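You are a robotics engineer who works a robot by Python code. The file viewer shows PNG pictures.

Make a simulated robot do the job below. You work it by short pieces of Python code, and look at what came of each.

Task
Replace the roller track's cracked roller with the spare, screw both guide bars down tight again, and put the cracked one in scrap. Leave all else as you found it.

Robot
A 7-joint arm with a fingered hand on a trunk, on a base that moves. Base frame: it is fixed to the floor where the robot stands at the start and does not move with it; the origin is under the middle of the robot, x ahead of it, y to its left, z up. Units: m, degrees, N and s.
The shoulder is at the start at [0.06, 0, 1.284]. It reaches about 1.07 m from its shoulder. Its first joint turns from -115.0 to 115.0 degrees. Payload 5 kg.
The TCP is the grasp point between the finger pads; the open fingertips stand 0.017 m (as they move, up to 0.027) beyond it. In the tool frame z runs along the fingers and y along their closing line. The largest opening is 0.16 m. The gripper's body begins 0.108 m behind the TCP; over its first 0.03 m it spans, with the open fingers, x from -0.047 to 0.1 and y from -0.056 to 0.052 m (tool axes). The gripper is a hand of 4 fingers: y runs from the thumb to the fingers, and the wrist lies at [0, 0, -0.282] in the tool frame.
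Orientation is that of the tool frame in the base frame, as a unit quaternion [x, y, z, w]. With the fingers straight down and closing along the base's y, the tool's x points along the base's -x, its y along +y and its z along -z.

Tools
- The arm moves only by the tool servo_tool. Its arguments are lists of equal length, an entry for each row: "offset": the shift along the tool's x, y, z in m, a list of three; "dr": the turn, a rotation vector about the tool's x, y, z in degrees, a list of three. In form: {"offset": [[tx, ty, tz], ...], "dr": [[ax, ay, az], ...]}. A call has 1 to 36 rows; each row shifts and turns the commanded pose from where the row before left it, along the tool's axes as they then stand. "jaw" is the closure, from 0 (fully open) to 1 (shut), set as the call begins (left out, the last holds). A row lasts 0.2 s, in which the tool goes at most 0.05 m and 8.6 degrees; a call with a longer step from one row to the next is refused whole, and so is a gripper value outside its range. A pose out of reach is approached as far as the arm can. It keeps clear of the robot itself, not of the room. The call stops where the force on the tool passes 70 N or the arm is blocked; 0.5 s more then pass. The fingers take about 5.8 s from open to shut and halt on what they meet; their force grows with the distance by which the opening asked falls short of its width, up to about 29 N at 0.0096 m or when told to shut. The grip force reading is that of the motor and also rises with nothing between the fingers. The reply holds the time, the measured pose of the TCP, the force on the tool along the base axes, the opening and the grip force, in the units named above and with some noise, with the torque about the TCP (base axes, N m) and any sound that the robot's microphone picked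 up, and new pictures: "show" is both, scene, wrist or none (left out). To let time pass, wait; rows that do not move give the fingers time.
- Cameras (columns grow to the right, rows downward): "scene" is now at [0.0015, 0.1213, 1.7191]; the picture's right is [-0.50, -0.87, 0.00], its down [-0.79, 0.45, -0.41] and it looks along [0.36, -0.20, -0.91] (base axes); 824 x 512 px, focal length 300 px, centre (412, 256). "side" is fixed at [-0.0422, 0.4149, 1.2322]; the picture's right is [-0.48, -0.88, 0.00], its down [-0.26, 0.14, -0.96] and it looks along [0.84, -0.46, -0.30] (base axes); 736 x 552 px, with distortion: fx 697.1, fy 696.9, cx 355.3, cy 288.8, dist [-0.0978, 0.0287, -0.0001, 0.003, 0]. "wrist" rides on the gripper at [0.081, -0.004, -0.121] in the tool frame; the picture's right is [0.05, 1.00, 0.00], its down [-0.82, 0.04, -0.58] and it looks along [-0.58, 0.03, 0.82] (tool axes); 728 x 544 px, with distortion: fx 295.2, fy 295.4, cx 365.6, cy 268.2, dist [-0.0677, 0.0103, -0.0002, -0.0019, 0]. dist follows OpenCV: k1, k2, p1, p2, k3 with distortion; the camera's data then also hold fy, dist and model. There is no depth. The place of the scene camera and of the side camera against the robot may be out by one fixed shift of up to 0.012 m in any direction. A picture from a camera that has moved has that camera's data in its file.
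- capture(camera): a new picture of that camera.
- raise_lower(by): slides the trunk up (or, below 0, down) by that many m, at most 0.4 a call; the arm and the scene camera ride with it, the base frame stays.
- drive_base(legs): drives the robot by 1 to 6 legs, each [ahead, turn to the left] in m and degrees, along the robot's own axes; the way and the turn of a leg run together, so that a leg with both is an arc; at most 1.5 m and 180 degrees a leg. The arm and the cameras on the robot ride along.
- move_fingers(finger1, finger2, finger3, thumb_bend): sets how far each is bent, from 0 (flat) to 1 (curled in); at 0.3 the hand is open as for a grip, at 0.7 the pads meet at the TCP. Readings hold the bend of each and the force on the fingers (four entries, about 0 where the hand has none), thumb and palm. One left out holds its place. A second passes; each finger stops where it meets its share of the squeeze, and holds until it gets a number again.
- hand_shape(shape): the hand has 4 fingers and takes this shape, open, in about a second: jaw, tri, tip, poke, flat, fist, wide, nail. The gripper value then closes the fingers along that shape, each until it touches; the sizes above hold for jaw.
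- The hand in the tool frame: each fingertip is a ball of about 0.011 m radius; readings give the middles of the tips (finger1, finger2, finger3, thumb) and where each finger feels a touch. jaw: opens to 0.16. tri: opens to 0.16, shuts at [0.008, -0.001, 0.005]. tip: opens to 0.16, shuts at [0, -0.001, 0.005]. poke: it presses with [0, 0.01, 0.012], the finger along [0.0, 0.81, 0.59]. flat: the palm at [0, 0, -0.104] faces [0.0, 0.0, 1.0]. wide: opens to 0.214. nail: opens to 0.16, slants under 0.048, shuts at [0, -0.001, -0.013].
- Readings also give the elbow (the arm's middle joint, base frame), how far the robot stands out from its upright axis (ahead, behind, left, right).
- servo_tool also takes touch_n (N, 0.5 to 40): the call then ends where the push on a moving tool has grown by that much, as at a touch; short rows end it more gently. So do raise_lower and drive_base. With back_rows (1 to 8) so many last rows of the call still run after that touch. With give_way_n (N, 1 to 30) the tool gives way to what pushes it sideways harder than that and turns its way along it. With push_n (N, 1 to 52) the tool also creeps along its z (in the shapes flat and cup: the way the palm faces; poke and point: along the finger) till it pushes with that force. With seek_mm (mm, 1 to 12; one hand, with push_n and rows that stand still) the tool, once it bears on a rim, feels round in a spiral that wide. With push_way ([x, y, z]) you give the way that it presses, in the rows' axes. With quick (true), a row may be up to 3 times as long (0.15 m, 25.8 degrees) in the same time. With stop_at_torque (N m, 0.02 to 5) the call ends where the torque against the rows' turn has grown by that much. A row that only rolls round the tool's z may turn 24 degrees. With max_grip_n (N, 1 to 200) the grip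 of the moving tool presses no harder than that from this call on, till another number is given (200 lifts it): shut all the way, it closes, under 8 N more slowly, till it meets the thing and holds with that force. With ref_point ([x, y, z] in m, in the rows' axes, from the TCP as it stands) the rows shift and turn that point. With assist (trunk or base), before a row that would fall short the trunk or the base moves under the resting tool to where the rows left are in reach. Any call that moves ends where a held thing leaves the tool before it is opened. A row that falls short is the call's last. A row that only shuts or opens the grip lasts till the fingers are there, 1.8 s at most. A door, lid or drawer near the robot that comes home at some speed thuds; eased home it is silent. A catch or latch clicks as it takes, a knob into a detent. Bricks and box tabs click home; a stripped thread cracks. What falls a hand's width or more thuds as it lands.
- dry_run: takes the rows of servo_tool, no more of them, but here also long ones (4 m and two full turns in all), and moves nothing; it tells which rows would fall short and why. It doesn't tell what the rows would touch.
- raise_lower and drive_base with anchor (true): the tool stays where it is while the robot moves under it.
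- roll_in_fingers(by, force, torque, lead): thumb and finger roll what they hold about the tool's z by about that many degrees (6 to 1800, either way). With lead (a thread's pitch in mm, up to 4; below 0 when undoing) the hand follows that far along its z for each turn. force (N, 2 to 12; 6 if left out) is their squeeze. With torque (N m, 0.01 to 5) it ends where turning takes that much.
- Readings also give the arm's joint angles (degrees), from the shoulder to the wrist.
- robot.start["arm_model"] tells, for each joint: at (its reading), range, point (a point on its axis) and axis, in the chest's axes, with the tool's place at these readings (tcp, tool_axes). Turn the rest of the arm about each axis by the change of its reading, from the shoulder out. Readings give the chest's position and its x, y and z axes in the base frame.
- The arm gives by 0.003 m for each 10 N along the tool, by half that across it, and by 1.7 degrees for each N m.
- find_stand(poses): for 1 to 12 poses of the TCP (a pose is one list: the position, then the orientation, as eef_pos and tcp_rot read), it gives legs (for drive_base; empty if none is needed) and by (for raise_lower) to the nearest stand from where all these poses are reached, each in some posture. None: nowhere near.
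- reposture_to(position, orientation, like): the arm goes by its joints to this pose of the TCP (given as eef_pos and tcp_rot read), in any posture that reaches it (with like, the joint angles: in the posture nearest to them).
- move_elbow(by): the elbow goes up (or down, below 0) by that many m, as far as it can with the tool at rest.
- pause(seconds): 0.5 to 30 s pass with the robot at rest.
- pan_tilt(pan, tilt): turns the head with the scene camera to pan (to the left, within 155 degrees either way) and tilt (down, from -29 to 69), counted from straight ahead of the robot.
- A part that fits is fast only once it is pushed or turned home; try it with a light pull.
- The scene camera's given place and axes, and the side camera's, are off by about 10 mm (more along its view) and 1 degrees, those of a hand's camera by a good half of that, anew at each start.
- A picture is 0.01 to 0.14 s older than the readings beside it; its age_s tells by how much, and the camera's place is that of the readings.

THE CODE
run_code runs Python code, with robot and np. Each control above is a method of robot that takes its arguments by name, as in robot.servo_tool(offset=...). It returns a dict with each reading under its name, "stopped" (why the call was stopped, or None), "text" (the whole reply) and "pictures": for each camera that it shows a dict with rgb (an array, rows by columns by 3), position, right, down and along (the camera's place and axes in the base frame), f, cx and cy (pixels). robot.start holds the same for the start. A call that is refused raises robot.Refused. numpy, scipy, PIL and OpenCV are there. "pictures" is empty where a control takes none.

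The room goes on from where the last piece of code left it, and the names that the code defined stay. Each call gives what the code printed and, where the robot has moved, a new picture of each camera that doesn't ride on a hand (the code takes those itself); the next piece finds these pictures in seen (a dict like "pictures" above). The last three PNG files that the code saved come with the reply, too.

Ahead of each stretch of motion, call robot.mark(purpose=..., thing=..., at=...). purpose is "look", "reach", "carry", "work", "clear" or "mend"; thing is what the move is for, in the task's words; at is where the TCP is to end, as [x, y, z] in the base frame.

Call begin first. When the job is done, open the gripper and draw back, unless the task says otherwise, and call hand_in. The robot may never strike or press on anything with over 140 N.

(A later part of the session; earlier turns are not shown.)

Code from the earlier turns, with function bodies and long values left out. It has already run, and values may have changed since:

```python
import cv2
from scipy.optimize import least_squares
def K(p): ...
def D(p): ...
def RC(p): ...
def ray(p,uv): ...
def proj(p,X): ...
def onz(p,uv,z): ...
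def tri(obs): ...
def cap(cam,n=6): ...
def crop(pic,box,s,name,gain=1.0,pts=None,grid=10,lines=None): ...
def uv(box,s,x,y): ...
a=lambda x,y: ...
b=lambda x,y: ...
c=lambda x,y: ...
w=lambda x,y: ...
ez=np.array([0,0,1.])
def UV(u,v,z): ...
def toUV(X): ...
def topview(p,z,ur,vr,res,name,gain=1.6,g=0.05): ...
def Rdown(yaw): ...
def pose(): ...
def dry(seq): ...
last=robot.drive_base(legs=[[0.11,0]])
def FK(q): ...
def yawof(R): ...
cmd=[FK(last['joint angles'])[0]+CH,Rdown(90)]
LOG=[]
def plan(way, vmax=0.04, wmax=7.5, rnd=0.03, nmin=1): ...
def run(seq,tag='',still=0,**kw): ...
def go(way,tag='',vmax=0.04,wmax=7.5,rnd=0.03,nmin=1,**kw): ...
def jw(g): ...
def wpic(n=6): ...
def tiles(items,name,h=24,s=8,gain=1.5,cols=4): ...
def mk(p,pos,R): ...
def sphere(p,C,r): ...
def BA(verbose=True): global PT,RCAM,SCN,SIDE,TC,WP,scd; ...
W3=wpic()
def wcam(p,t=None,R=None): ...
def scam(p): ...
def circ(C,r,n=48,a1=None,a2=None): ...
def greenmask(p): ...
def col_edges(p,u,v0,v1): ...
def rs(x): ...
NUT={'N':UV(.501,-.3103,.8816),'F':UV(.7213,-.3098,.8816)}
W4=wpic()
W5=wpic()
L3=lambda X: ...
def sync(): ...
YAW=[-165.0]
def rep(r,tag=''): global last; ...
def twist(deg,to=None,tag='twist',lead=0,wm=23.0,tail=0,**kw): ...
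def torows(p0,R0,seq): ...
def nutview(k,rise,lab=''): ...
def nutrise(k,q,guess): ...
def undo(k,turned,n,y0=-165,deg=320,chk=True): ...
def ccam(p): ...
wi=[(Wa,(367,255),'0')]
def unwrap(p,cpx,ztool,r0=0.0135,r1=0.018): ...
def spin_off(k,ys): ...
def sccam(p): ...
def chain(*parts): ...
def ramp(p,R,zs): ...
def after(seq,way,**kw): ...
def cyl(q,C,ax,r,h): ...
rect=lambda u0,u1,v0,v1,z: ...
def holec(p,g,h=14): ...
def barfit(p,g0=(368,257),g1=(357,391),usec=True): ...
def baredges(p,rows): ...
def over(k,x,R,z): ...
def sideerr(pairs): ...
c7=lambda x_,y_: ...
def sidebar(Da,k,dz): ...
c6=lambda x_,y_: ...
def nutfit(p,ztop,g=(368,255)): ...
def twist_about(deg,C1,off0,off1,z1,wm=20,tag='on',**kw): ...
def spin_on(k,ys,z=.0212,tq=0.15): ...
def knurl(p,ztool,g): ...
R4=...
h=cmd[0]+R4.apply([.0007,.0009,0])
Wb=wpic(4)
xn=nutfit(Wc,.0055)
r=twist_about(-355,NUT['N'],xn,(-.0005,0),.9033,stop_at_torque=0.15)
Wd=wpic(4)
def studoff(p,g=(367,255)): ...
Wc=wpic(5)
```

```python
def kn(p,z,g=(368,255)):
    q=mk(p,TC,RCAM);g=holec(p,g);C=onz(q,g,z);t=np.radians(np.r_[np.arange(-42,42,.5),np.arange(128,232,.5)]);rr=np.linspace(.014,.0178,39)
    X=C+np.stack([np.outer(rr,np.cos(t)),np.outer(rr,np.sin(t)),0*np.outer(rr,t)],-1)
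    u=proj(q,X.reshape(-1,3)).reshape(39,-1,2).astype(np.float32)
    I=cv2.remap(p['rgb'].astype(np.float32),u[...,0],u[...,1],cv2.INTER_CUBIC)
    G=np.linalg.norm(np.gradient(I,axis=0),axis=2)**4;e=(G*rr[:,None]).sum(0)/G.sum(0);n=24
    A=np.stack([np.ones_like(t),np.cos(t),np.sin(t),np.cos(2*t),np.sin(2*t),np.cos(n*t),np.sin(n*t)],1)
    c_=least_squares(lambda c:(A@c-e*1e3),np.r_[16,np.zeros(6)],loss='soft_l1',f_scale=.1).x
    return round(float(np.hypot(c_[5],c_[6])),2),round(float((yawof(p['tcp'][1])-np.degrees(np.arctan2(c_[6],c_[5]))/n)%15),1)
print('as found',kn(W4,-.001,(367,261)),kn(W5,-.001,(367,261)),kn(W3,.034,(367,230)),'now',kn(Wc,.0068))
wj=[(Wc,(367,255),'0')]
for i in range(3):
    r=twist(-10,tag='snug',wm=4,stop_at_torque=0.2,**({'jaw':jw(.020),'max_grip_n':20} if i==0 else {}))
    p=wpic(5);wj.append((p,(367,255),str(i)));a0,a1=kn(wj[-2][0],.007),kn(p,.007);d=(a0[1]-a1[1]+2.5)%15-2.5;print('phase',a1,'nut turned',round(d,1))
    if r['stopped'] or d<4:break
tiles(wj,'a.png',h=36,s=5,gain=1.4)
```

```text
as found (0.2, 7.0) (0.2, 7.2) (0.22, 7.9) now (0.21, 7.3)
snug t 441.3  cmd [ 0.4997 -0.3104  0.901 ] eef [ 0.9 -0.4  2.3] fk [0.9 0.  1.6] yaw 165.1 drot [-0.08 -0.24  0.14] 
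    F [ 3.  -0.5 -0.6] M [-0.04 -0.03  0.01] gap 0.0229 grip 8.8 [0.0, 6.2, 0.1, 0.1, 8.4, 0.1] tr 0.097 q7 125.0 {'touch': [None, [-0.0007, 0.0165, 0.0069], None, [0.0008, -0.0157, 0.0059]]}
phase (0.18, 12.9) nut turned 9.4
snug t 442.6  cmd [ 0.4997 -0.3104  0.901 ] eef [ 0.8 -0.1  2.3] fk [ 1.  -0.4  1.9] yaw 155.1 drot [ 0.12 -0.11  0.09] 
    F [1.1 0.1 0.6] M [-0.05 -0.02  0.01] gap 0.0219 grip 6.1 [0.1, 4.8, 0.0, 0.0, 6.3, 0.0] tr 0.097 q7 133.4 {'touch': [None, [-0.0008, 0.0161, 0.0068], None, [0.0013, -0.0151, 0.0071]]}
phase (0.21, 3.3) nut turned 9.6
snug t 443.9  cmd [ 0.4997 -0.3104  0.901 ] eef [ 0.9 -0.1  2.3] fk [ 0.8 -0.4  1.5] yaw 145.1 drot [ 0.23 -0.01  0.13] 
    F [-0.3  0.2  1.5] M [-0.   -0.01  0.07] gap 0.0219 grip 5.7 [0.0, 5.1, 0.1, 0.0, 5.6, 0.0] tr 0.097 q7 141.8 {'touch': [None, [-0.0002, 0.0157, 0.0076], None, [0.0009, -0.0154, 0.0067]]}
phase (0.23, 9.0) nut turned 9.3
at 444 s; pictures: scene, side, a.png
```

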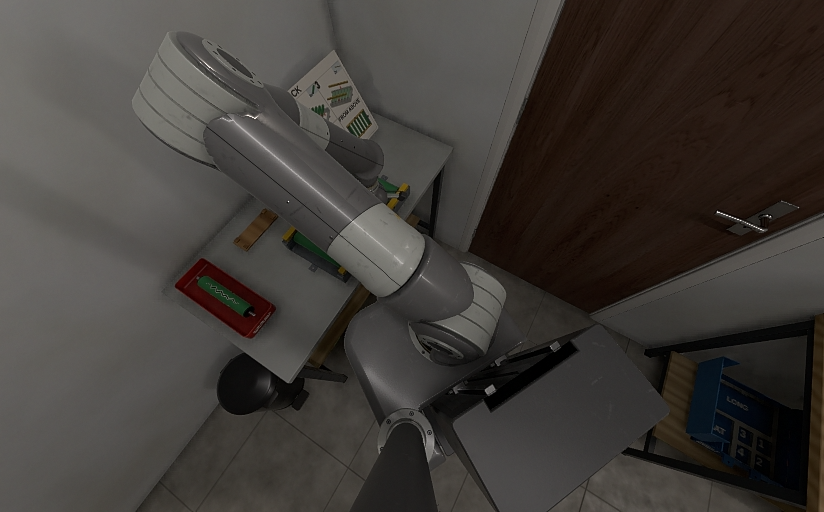

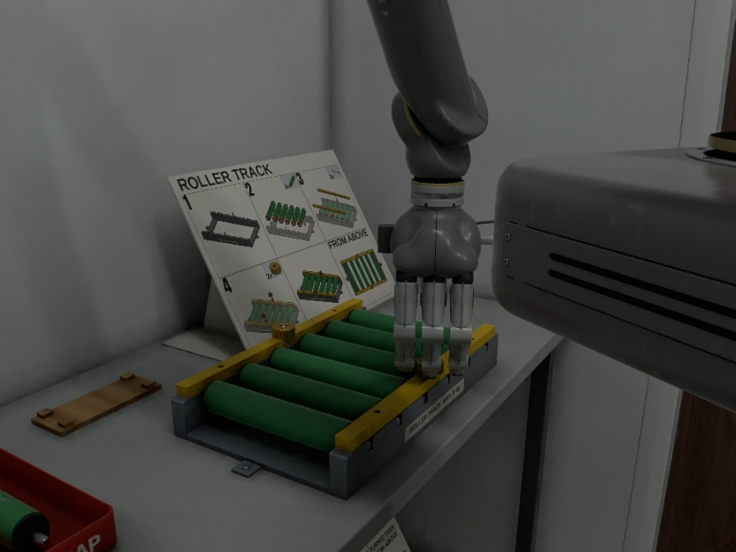

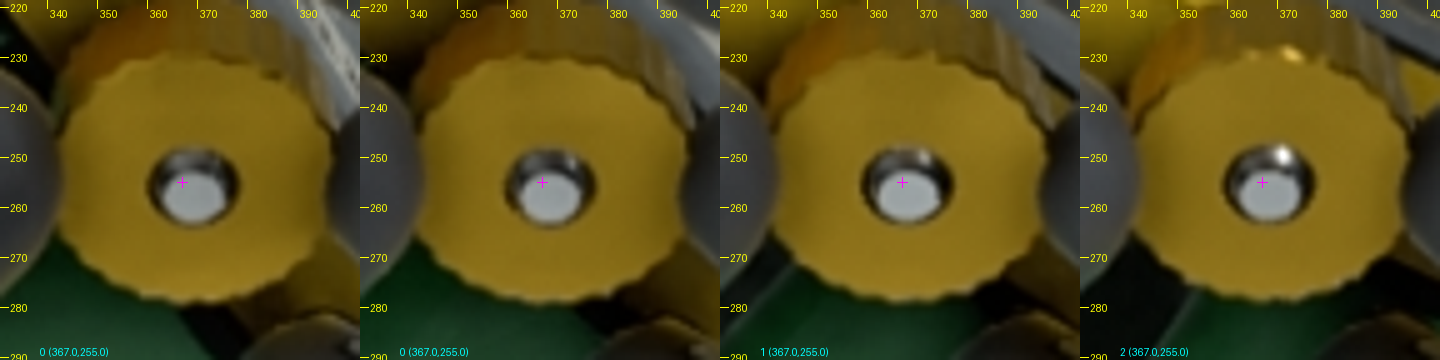

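```python
for i in range(2):
    r=twist(-10,tag='snug',wm=4,stop_at_torque=0.2)
    p=wpic(5);wj.append((p,(367,255),str(i)));a0,a1=kn(wj[-2][0],.007),kn(p,.007);d=(a0[1]-a1[1]+2.5)%15-2.5;print('phase',a1,'nut turned',round(d,1))
    if r['stopped'] or d<4:break
tiles(wj[-3:],'a.png',h=36,s=6,gain=1.4)
```

```text
snug t 445.2  cmd [ 0.4997 -0.3104  0.901 ] eef [ 0.8 -0.   1.7] fk [ 1.3 -0.4  2.1] yaw 134.9 drot [ 0.    0.   -0.08] 
    F [ 0.2 -1.9 -0.5] M [-0.05 -0.01  0.07] gap 0.0218 grip 5.3 [0.0, 5.3, 0.0, 0.0, 6.0, 0.0] tr 0.097 q7 150.6 {'touch': [None, [-0.001, 0.0157, 0.0073], None, [0.0011, -0.0155, 0.0083]]}
phase (0.2, 0.0) nut turned 9.0
snug t 446.3  cmd [ 0.4997 -0.3104  0.901 ] eef [0.7 0.  2. ] fk [ 1.5 -0.1  2. ] yaw 125.2 drot [ 0.11 -0.02  0.17] 
    F [-0.8 -1.2 -0.2] M [-0.09  0.    0.11] gap 0.0218 grip 5.0 [0.1, 4.7, 0.1, 0.1, 5.7, 0.1] tr 0.097 q7 159.0 {'touch': [None, [-0.0009, 0.0159, 0.0067], None, [0.0008, -0.0145, 0.0079]]}
phase (0.23, 7.0) nut turned 8.0
at 446 s; pictures: scene, side, a.png
```

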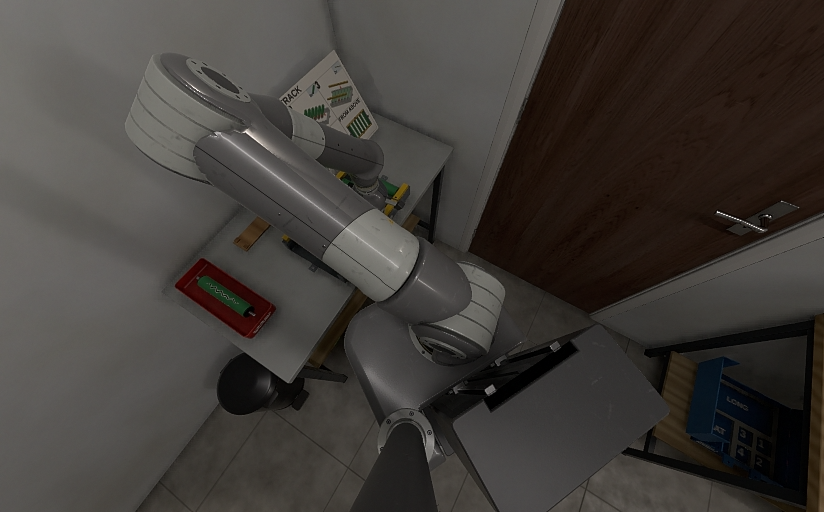

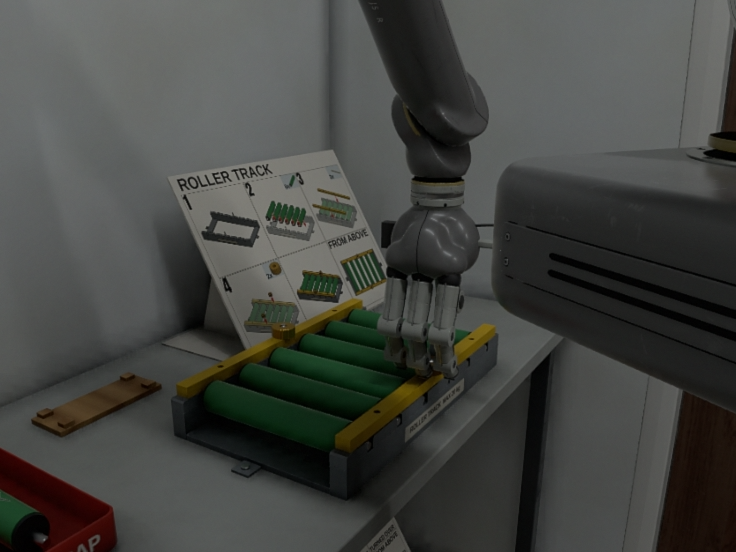

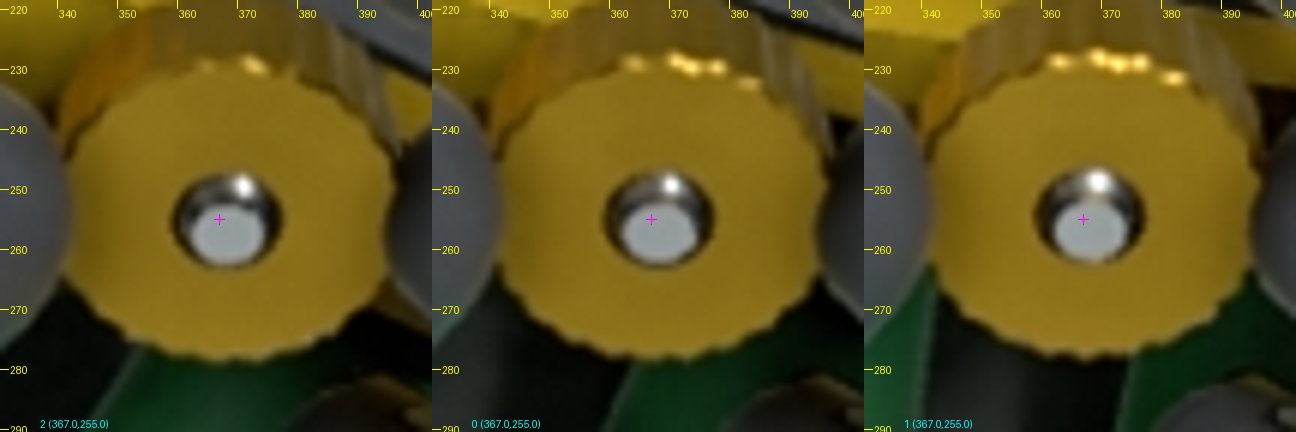

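```python
y0=YAW[0];seq=[tuple(cmd)]+[(NUT['N']+ez*z,Rdown(y)) for y,z in [(y0+11,.0194),(y0+32,.0194),(y0+53,.0194),(-166,.0194),(-158,.0194),(-150,.018),(-145,.016),(-143,.0145)]];YAW[0]=-143
r=run(seq,'regrip',jaw=jw(0.039),max_grip_n=16)
rep(robot.move_fingers(finger2=0.72,thumb_bend=0.72),'pinch');print(last['bend'],last['fingertips'])
p=wpic(5);wj=[(p,(367,255),'0')];print(kn(p,.002,(368,258)))
tiles(wj,'a.png',h=80,s=5,gain=1.4)
```

```text
regrip t 449.4  cmd [ 0.4997 -0.3104  0.8961] eef [1.1 0.2 2.4] fk [ 0.8 -0.   1.5] yaw -143.0 drot [ 0.06 -0.09  0.02] 
    F [ 0.8 -0.1  0. ] M [ 0.    0.04 -0.02] gap 0.0393 grip 0.1 [0.1, 0.1, 0.0, 0.0, 0.1, 0.1] tr 0.097 q7 85.1 
pinch t 450.6  cmd [ 0.4997 -0.3104  0.8961] eef [2.8 0.6 2.2] fk [3.3 0.3 3. ] yaw -143.0 drot [ 0.13 -0.19  0.02] 
    F [4.5 1.9 2.7] M [ 0.01 -0.07  0.02] gap 0.0469 grip 7.3 [0.1, 5.3, 0.0, 0.0, 9.6, 0.0] tr 0.097 q7 85.1 {'mean force': [1.44, 1.35, 1.22], 'touch': [None, [-0.0013, 0.0175, 0.0081], None, [0.0009, -0.0137, 0.0074]]}
[0.6, 0.62, 0.6, 0.67] [[0.0306, 0.0302, 0.006], [-0.0003, 0.0261, 0.0078], [-0.0303, 0.0298, 0.0056], [0.0003, -0.0236, 0.0073]]
(0.27, 7.7)
at 451 s; pictures: scene, side, a.png
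```

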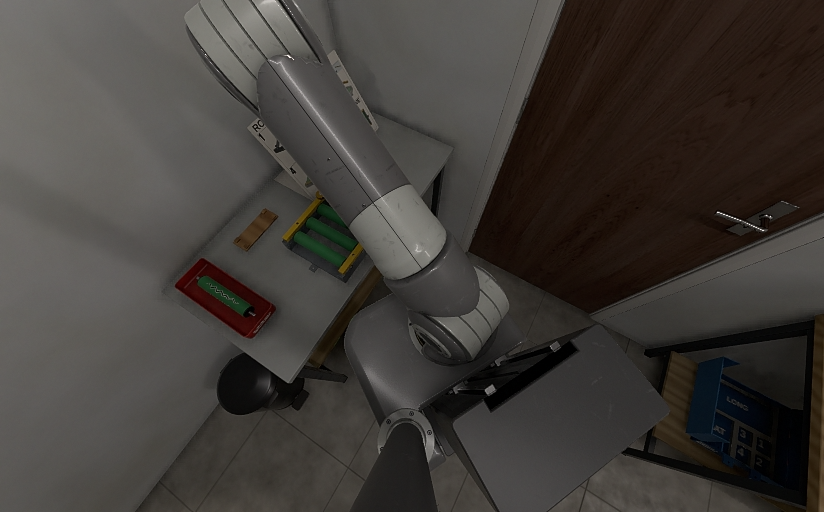

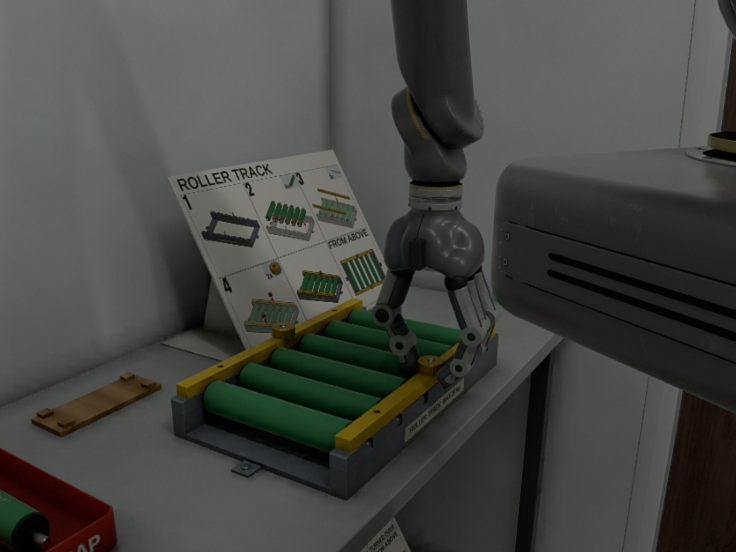

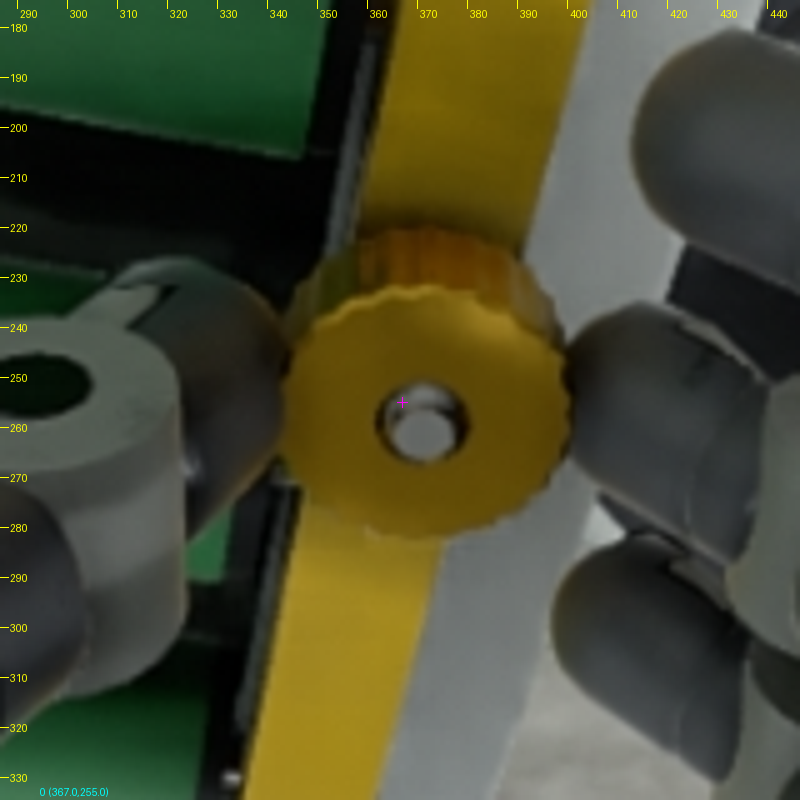

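```python
run([tuple(cmd)],'squeeze',max_grip_n=29)
if last['finger forces'][1]<7: rep(robot.move_fingers(finger2=0.74,thumb_bend=0.70),'squeeze')
r=twist(-12,tag='tight',wm=2.5,stop_at_torque=0.3)
p=wpic(5);wj.append((p,(367,255),'12'));print(kn(p,.002,(369,257)))
tiles(wj,'a.png',h=45,s=7,gain=1.4)
```

```text
squeeze t 450.9  cmd [ 0.4997 -0.3104  0.8961] eef [2.9 0.6 2.3] fk [3.3 0.3 3. ] yaw -142.9 drot [ 0.03 -0.25  0.13] 
    F [4.5 1.4 2.8] M [ 0.07 -0.05  0.04] gap 0.0466 grip 7.2 [0.0, 5.1, 0.1, 0.0, 9.6, 0.1] tr 0.097 q7 85.1 {'mean force': [2.78, 3.18, 2.76], 'touch': [None, [-0.0013, 0.0183, 0.0077], None, [0.0012, -0.0142, 0.007]]}
squeeze t 451.8  cmd [ 0.4997 -0.3104  0.8961] eef [6.6 1.7 2.3] fk [ 5.9 -0.1  3. ] yaw -142.8 drot [-0.03 -0.16  0.18] 
    F [11.6  2.8 -0.2] M [-0.01  0.1   0.06] gap 0.043 grip 19.6 [0.0, 13.4, 0.0, 0.0, 25.6, 0.0] tr 0.097 q7 85.4 {'mean force': [6.0, 5.17, 1.45], 'touch': [None, [-0.001, 0.0208, 0.0085], None, [0.001, -0.0099, 0.0067]]}
tight t 453.3  cmd [ 0.4997 -0.3104  0.8961] eef [7.5 0.1 3. ] fk [ 6.4 -0.3  2.8] yaw -154.7 drot [ 0.32 -0.35  0.32] 
    F [11.   0.8  0. ] M [0.01 0.1  0.2 ] gap 0.043 grip 20.7 [0.1, 14.0, 0.0, 0.0, 25.7, 0.0] tr 0.097 q7 93.8 {'touch': [None, [-0.0008, 0.0214, 0.0076], None, [0.0019, -0.0097, 0.0058]]}
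(0.15, 10.9)
at 453 s; pictures: scene, side, a.png
```

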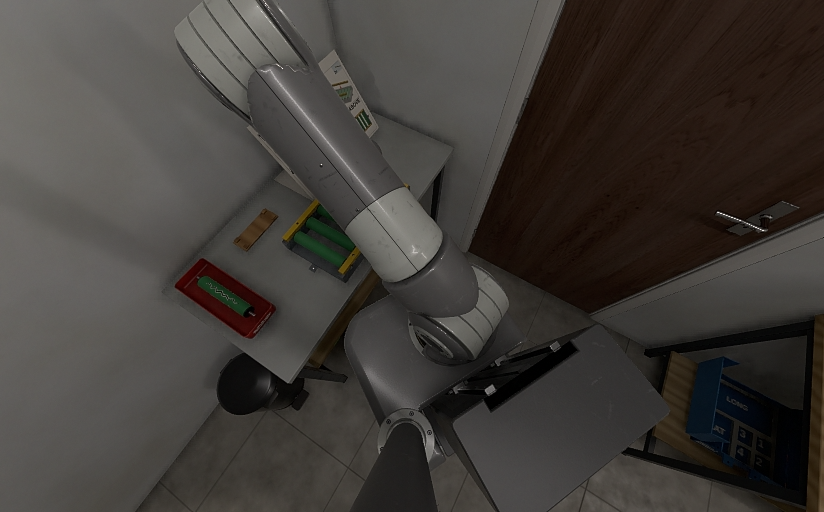

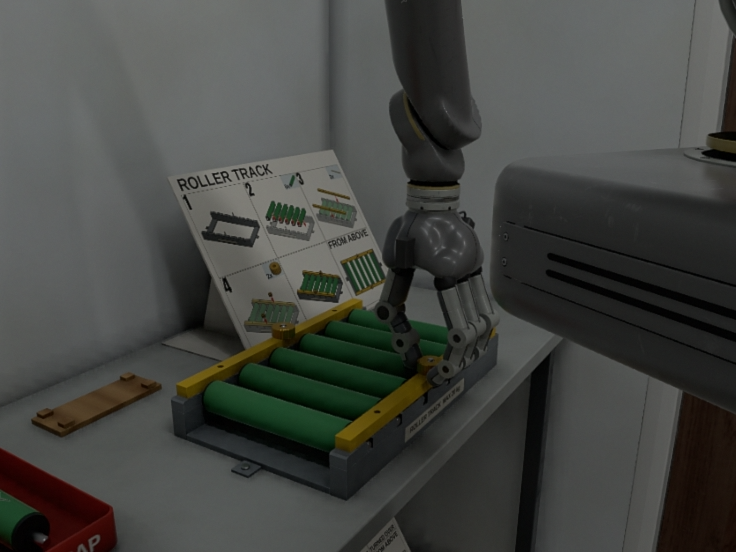

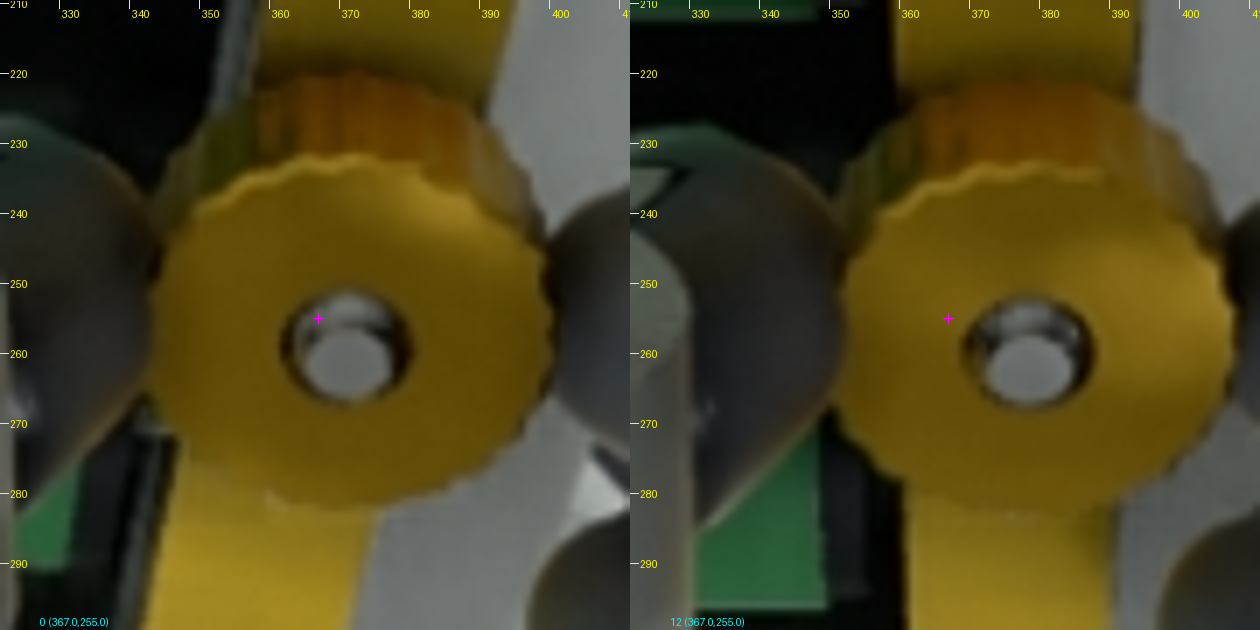

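```python
print(kn(wj[0][0],.002,(371,259)),kn(p,.002,(378,260)))
r=twist(-6,tag='tight',wm=2,stop_at_torque=0.12,tail=2)
p=wpic(5);print(kn(p,.002,(378,260)))
tiles([(p,(372,255),'18')],'a.png',h=45,s=7,gain=1.4)
```

```text
(0.27, 7.7) (0.22, 12.3)
tight t 455.0  cmd [ 0.4997 -0.3104  0.8961] eef [ 7.5 -0.3  3. ] fk [ 5.3 -0.9  2.5] yaw -160.2 drot [-0.1  -0.05  0.79] 
    F [11.7 -0.8  0.4] M [0.02 0.12 0.27] gap 0.043 grip 20.3 [0.0, 14.5, 0.0, 0.1, 26.6, 0.0] tr 0.097 q7 98.3 {'mean force': [11.64, 5.17, 0.05], 'touch': [None, [-0.0013, 0.0222, 0.0073], None, [0.0008, -0.0106, 0.0063]]}
(0.22, 9.6)
at 455 s; pictures: scene, side, a.png
```

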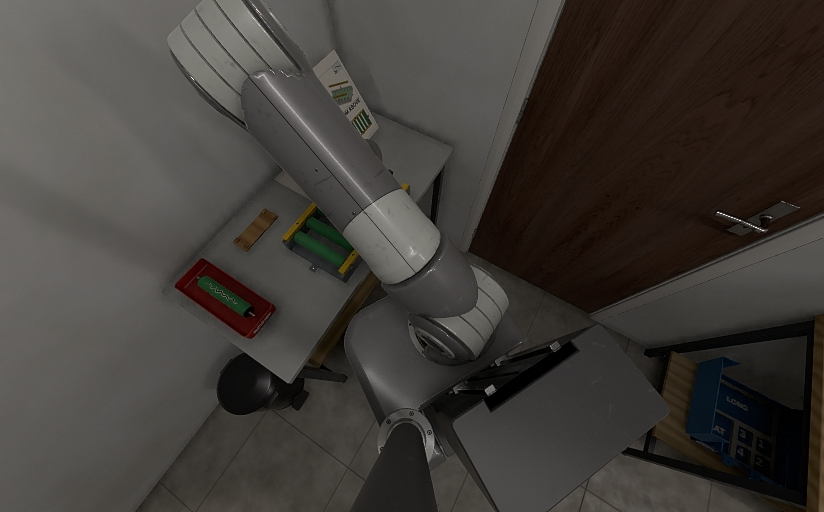

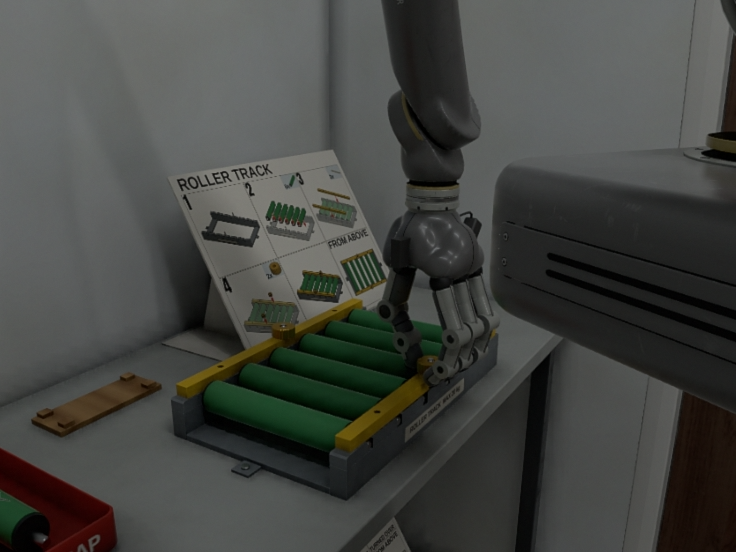

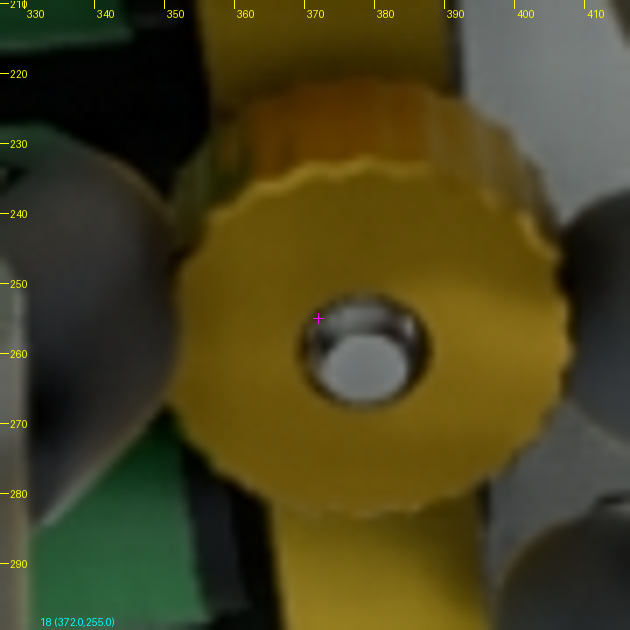

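```python
robot.mark(purpose='clear',thing='near guide bar nut',at=L3(cmd[0]+ez*.04))
r=run([tuple(cmd)],'open',jaw=jw(0.043),still=3);print(last['fingertips'])
if max(r['finger forces'])<1:
    NUT['F']=UV(.7208,-.3085,.8816);YAW[0]=-141;Ry=Rdown(-141)
    robot.mark(purpose='reach',thing='far guide bar nut',at=L3(NUT['F']+ez*.0165))
    seq=plan([(cmd[0]+ez*.045,cmd[1]),(NUT['F']+ez*.06,Ry),(NUT['F']+ez*.021,Ry)],vmax=0.035,rnd=0.015)+ramp(NUT['F'],Ry,[.017,.0158])
    r=run(seq,'to far')
    p=wpic(5);nutfit(p,.0025,(368,258));print(kn(p,.0025,(368,258)))
    tiles([(p,(367,255),'far'),nutview('N',0)],'a.png',h=50,s=7,gain=1.4)
```

```text
open t 457.2  cmd [ 0.4997 -0.3104  0.8961] eef [ 1.3 -1.2  1.7] fk [ 0.8 -0.5  2.3] yaw -161.0 drot [-0.1  -0.05 -0.04] 
    F [ 0.2 -0.8  0.2] M [-0.02  0.    0.04] gap 0.0433 grip 0.1 [0.0, 0.0, 0.0, 0.0, 0.0, 0.0] tr 0.097 q7 98.2 {'mean force': [2.63, 1.34, 0.13]}
[[0.03, 0.031, 0.0065], [-0.0014, 0.0325, 0.007], [-0.0301, 0.0321, 0.0061], [-0.0002, -0.0346, 0.0043]]
to far t 460.1  cmd [ 0.7208 -0.3085  0.8974] eef [ 0.5 -1.   2.6] fk [ 1.1 -1.1  2.5] yaw -141.4 drot [ 0.25  0.04 -0.44] 
    F [ 0.1  0.3 -0.5] M [-0.03 -0.02  0.  ] gap 0.0432 grip 0.1 [0.1, 0.0, 0.0, 0.0, 0.1, 0.1] tr 0.097 q7 106.3 
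nut in tool [ 0.23 -0.73  2.5 ] [365.8612 257.7293]
(0.19, 6.4)
at 460 s; pictures: scene, side, a.png
```

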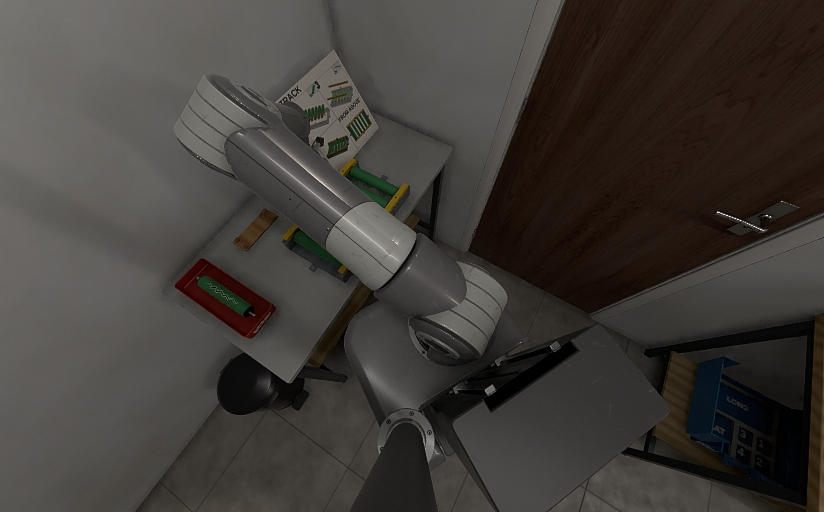

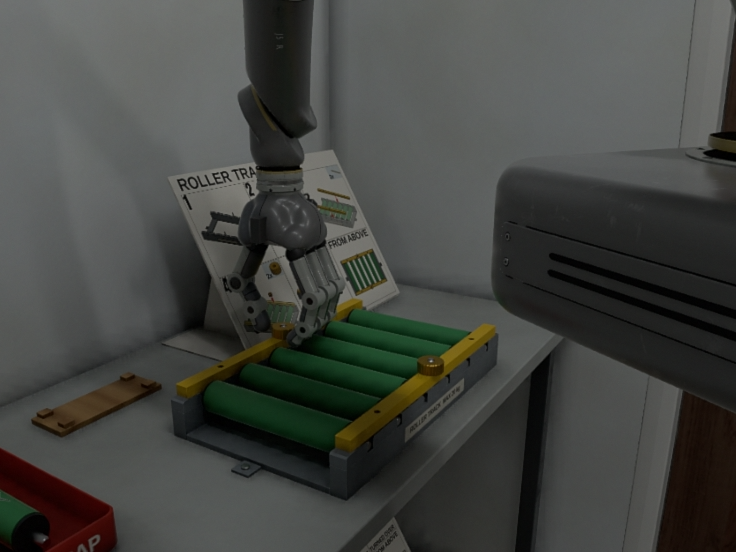

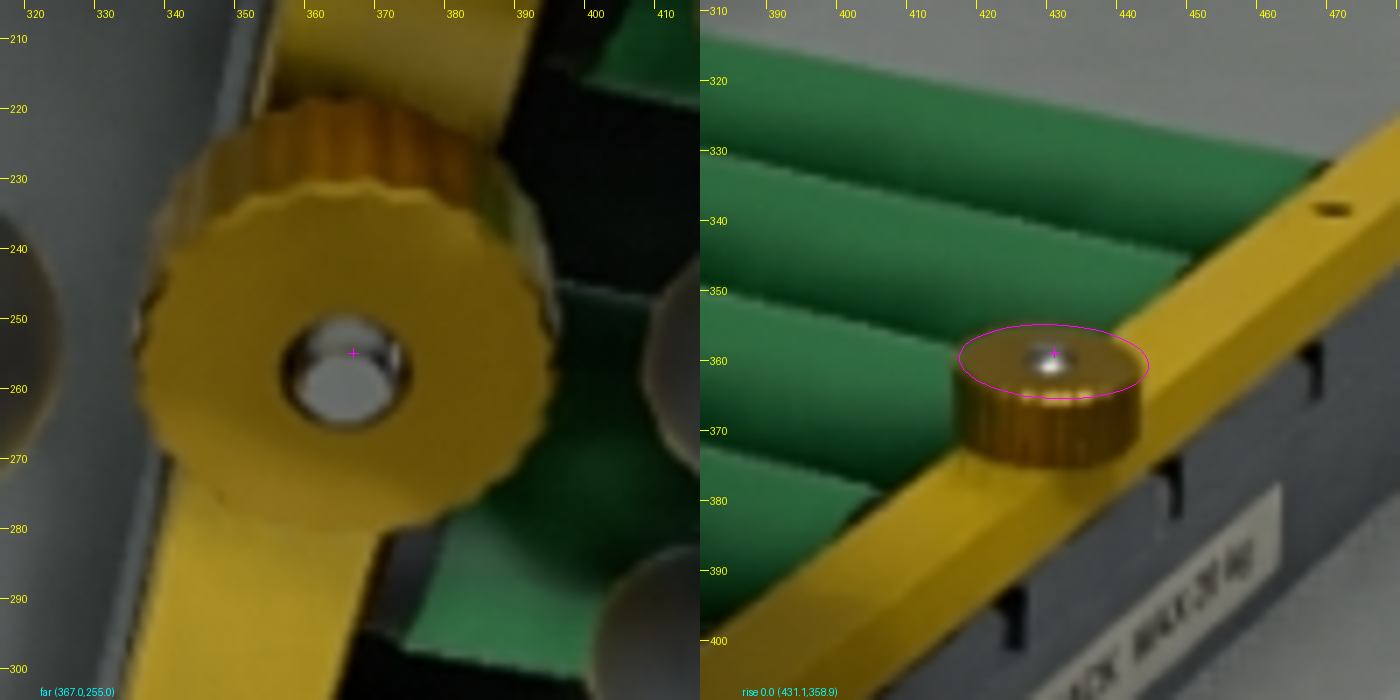

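```python
print(toUV(cmd[0]), YAW)
p=wpic(5)
print(kn(p,.0025,(372,258)))
crop(p,(260,170,480,350),4,'a.png',1.5)
```

```text
[ 0.7208 -0.3085  0.8974] [-141]
(0.21, 6.4)
at 460 s; pictures: a.png
```

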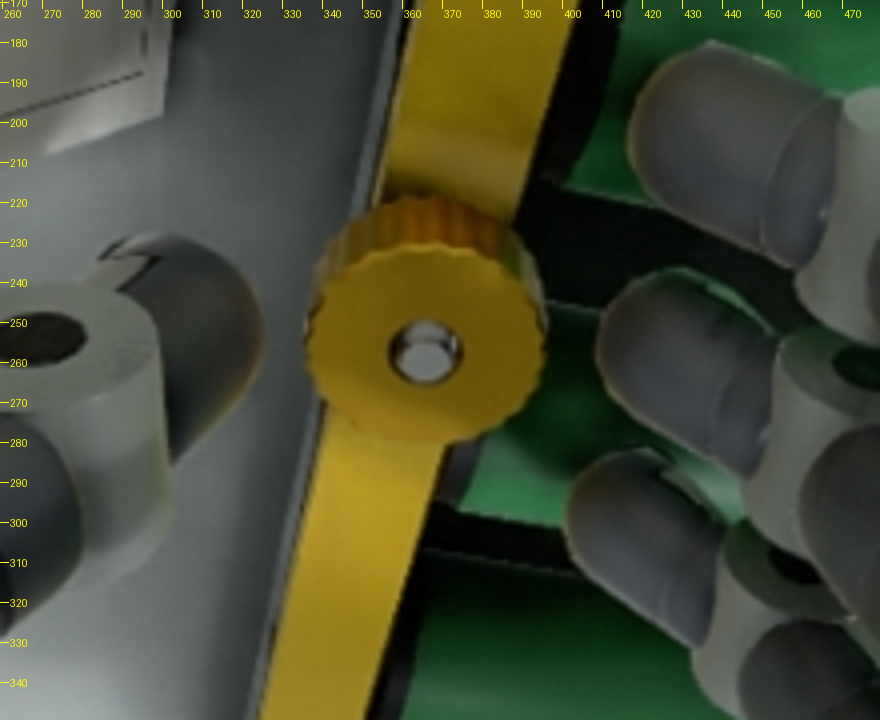

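```python
robot.mark(purpose='work',thing='far guide bar nut',at=L3(cmd[0]))
r=rep(robot.move_fingers(finger2=0.74,thumb_bend=0.675),'pinch')
print(r['bend'],r['fingertips'])
p=wpic(5)
print(kn(p,.0025,(368,258)))
crop(p,(260,170,480,350),4,'a.png',1.5)
```

```text
pinch t 461.4  cmd [ 0.7208 -0.3085  0.8974] eef [ 6.3 -0.2  4.4] fk [4.4 0.  3.4] yaw -141.2 drot [ 0.2  -0.28 -0.18] 
    F [10.8  0.1 -0.1] M [0.02 0.05 0.07] gap 0.0454 grip 18.3 [0.0, 12.9, 0.0, 0.0, 23.3, 0.0] tr 0.097 q7 106.3 {'mean force': [3.64, 2.34, 0.53], 'touch': [None, [-0.0021, 0.0209, 0.0071], None, [0.0009, -0.0112, 0.0048]]}
[0.59, 0.61, 0.59, 0.68] [[0.03, 0.031, 0.0065], [0.0003, 0.028, 0.0067], [-0.0301, 0.0321, 0.0061], [0.0003, -0.0202, 0.0041]]
(0.2, 5.8)
at 461 s; pictures: scene, side, a.png
```

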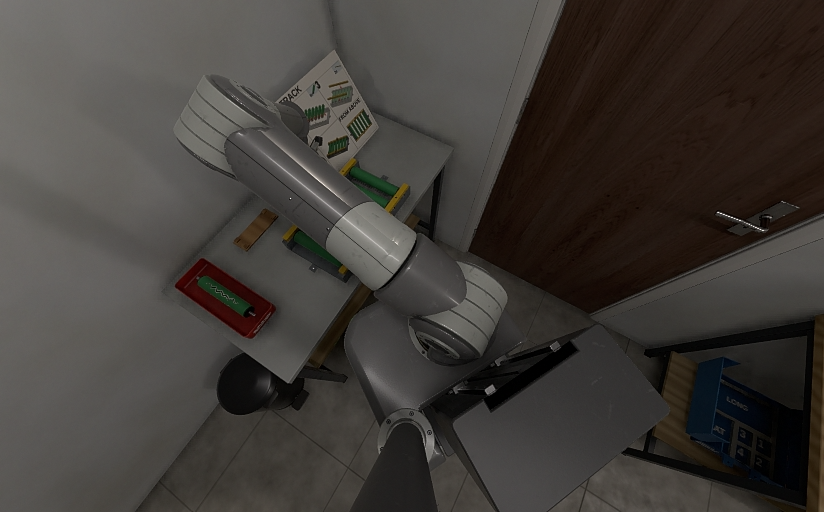

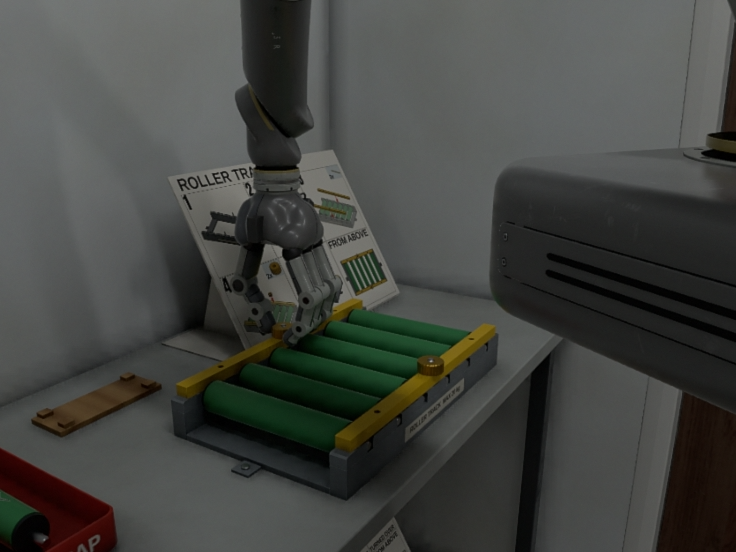

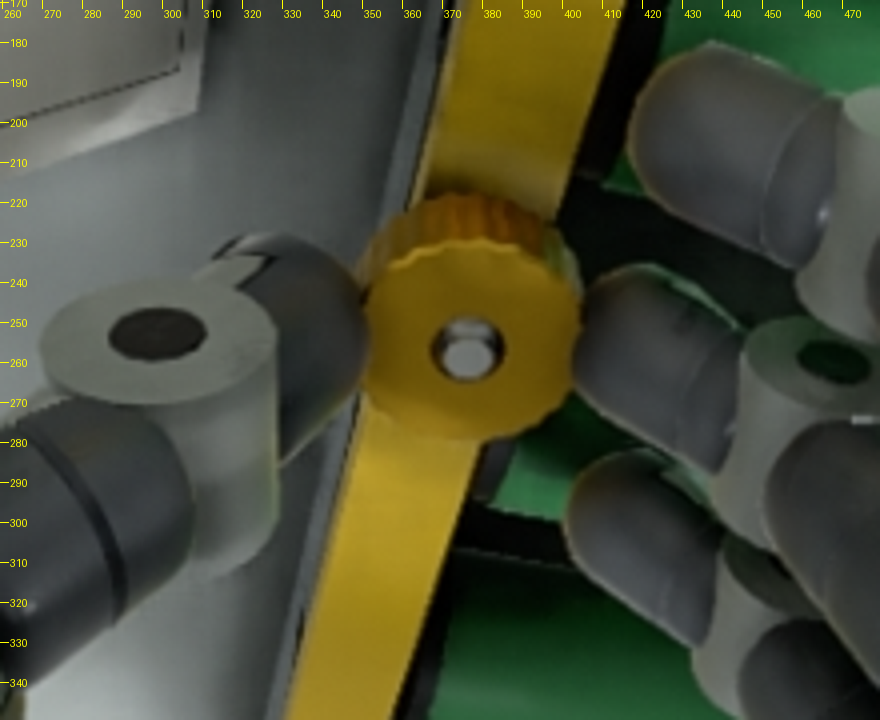

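```python
r=twist(-12,tag='tight',wm=2.5,stop_at_torque=0.25)
print(r['text'][:600])
p=wpic(5)
print(kn(p,.0025,(376,258)))
crop(p,(260,170,480,350),4,'a.png',1.5)
```

```text
tight t 463.5 STOP stopped in row 6: the torque grew by the amount asked; the commanded pose is now the measured one cmd [ 0.7208 -0.3085  0.8974] eef [ 7.4 -0.1  2.8] fk [6.5 0.1 3. ] yaw -150.3 drot [ 0.11 -0.2   2.74] 
    F [ 3.2 -1.6 -1. ] M [-0.03  0.14  0.24] gap 0.0448 grip 16.7 [0.0, 15.0, 0.0, 0.0, 18.9, 0.0] tr 0.097 q7 114.3 {'touch': [None, [-0.0009, 0.0227, 0.007], None, [0.001, -0.0099, 0.0047]], 'stopped in row 6': 'the torque grew by the amount asked; the commanded pose is now the measured one'}
!!! t: 463.5
eef_pos: [0.7864, 0.0845, 0.9002]
tcp_rot: [0.865, -0.502, 0.0, -0.002]
wrist_force: [3.6, 0.2, -1.0]
moment: [-0.1, 0.11, 0.24]
finger_gap: 0.0448
grasp_force: 16.7
shape: fingers
bend: [0.59, 0.61, 0.59, 0.67]
finger forces: [0.0, 15.0, 0.0, 0.0, 18.9, 0.0]
fingertips: [[0.03, 0.031, 0.0065], [0.0001, 0.0294, 0.007], [-0.0301, 0.0321, 0.0061], [-0.0005, -0.0192, 0.0037]]
touch: [-, [-0.0009, 0.0227, 0.007], -, [0.001, -0.0099, 0.0047]]
joint angles: [-31.7, 63.4, -36.1, 84.8, 31.3, 55.1, 114.3]
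elbow: [0.4896, 0.1675, 1.4304]
joints allow a turn about the tool's z of: [80.0, -350.0]
trunk travel left (down, up): [-0.893, 0.097]
robot x, y, heading: [0.1117, 0.0027, 0.1]
stands out: [0.749, 0.302, 0.345, 0.345]
chest position: [0.1103, 0.0002, 1.2841]
chest axes: [[1.0, -0.0002, -0.0007], [0.0002, 1.0, -0.0002], [0.0007, 0.0002, 1.0]]
head pan, tilt: [-29.8, 65.8]
stopped in row 6: the torque grew by the amount asked; the commanded pose is now the measured one
t: 463.5
eef_pos: [0.7864, 0.0845, 0.9002]
tcp_rot: [0.865, -0.502, 0.0, -0.002]
wrist_force: [3.6, 0.2, -1.0]
moment: [-0.1, 0.11, 0.24]
finger_gap: 0.0448
grasp_force: 16.7
shape: fingers
bend: [0.59, 0.61, 0.59, 0.67]
finger forces: [0.0, 15.0, 0.0, 0.0, 18.9, 0.0]
fingertips: [[0.03, 0.031, 0.0065], [0.0001, 0.0294, 0.007], [-0.0301, 0.0321, 0.0061], [-0.0005, -0.0192, 0.0037]]
touch: [-, [-0.0009, 0.0227, 0.007], -, [0.001, -0.0099, 0.0047]]
joint angles: [-31.7, 63.4, -36.1, 84.8, 31.3, 55.1, 114.3]
elbow: [0.4896, 0.1675, 1.4304]
joints allow a turn about the tool's z of: [80.0, -350.0]
(0.19, 0.4)
at 463 s; pictures: scene, side, a.png
```

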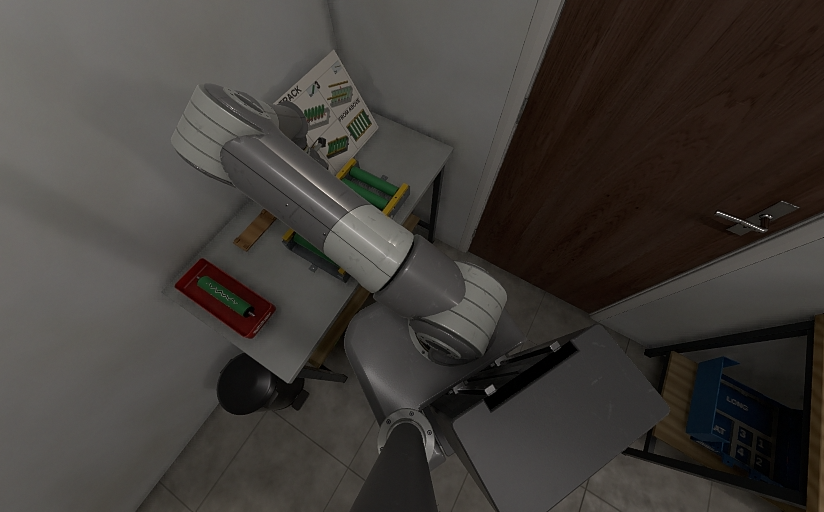

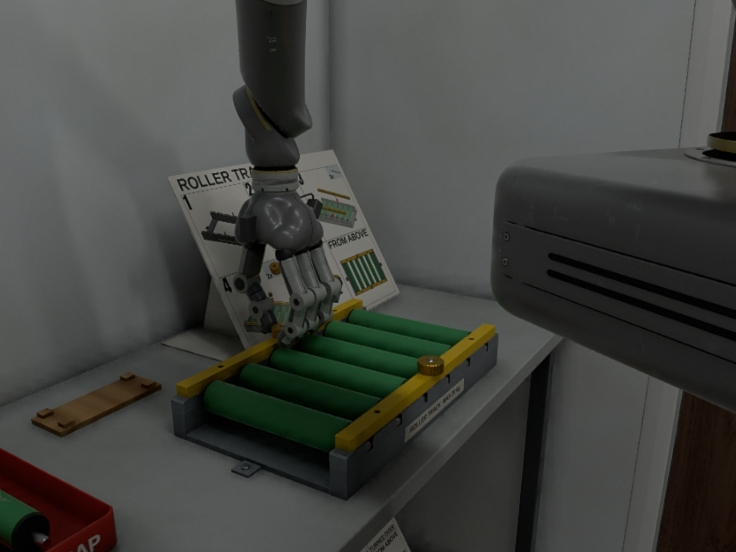

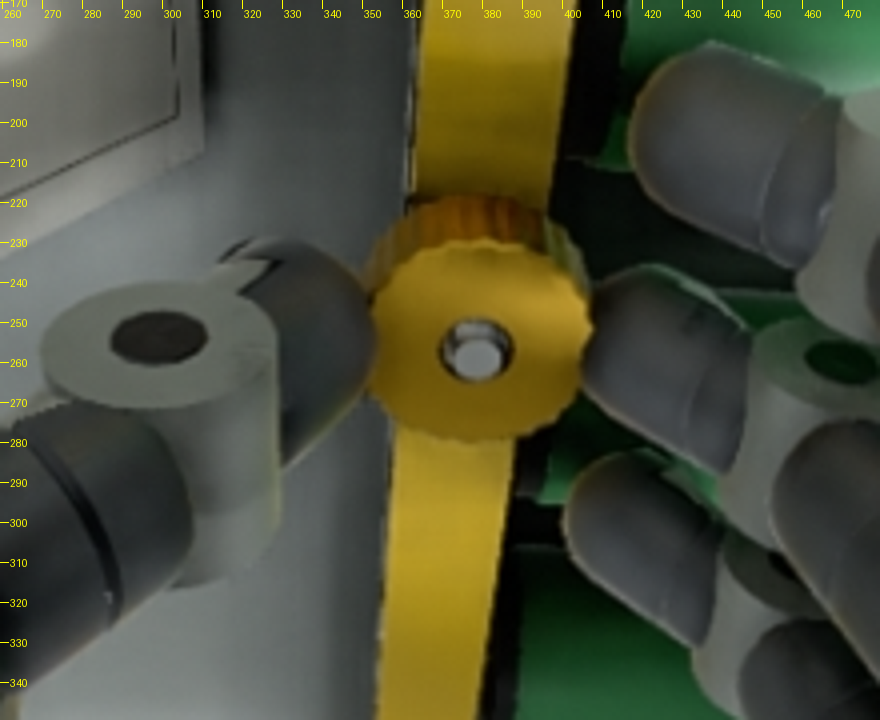

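```python
Ms=[];Fs=[];Ps=[]
for i in range(8):
    c=robot.capture(camera='wrist')
    if 'moment' in c: Ms.append(c['moment']);Fs.append(c['wrist_force']);Ps.append(c['eef_pos'])
if Ms: print(np.array(Ms)[:,2], toUV(np.mean(Fs,0)), toUV(np.mean(Ps,0)), c['t'])
for tag,r_,c_ in LOG:
    if 'tight' in tag or 'firm' in tag or 'break' in tag or 'loosen' in tag:
        print(tag,r_['t'],r_['stopped'],toUV(r_['wrist_force']).round(1),toUV(r_['moment']).round(2),r_['finger forces'])
```

```text
break 167.2 None [ 1.8 -1.5  0.8] [-0.02 -0.07 -0.01] [0.1, 4.2, 0.0, 0.0, 6.2, 0.1]
break 168.1 None [ 3.1 -1.3  1.2] [-0.02 -0.03 -0.07] [0.1, 5.6, 0.0, 0.0, 8.4, 0.0]
break 169.5 None [ 3.5 -1.1  0.7] [ 0.01 -0.05 -0.05] [0.0, 4.1, 0.0, 0.1, 7.8, 0.0]
tight 384.1 None [ 2.7  3.9 -0.4] [0.01 0.04 0.14] [0.1, 5.5, 0.0, 0.1, 9.7, 0.1]
tight 385.7 None [5.4 3.5 0.4] [0.04 0.03 0.14] [0.0, 4.6, 0.2, 0.0, 10.7, 0.0]
tight 453.3 None [11.   0.8  0. ] [0.01 0.1  0.2 ] [0.1, 14.0, 0.0, 0.0, 25.7, 0.0]
tight 455.0 None [11.7 -0.8  0.4] [0.02 0.12 0.27] [0.0, 14.5, 0.0, 0.1, 26.6, 0.0]
tight 463.5 stopped in row 6: the torque grew by the amount asked; the commanded pose is now the measured one [ 3.2 -1.6 -1. ] [-0.03  0.14  0.24] [0.0, 15.0, 0.0, 0.0, 18.9, 0.0]
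at 463 s; pictures: none, as the robot has not moved
```

```python
r=robot.servo_tool(offset=[[0,0,0]]*3,dr=[[0,0,1.5],[0,0,2],[0,0,1.5]],ref_point=[0,0.006,0],stop_at_torque=0.12)
pp,RR=pose()
YAW[0]=yawof(RR);cmd[0]=pp-UV(.002,0,.001);cmd[1]=Rdown(YAW[0])
rep(r,'tight')
p=wpic(5)
print(kn(p,.0025,(378,258)))
crop(p,(260,170,480,350),4,'a.png',1.5)
```

```text
tight t 464.3  cmd [ 0.7262 -0.3086  0.8992] eef [ 2.  -0.4  1. ] fk [ 1.2 -0.7  1.4] yaw -155.1 drot [ 0.16 -0.04 -4.83] 
    F [ 6.6 -1.1 -2.3] M [-0.03  0.15  0.35] gap 0.0448 grip 18.1 [0.0, 15.1, 0.0, 0.0, 20.8, 0.1] tr 0.097 q7 118.1 {'touch': [None, [-0.0012, 0.0218, 0.0076], None, [0.0026, -0.0108, 0.0044]]}
(0.18, 12.4)
at 464 s; pictures: scene, side, a.png
```

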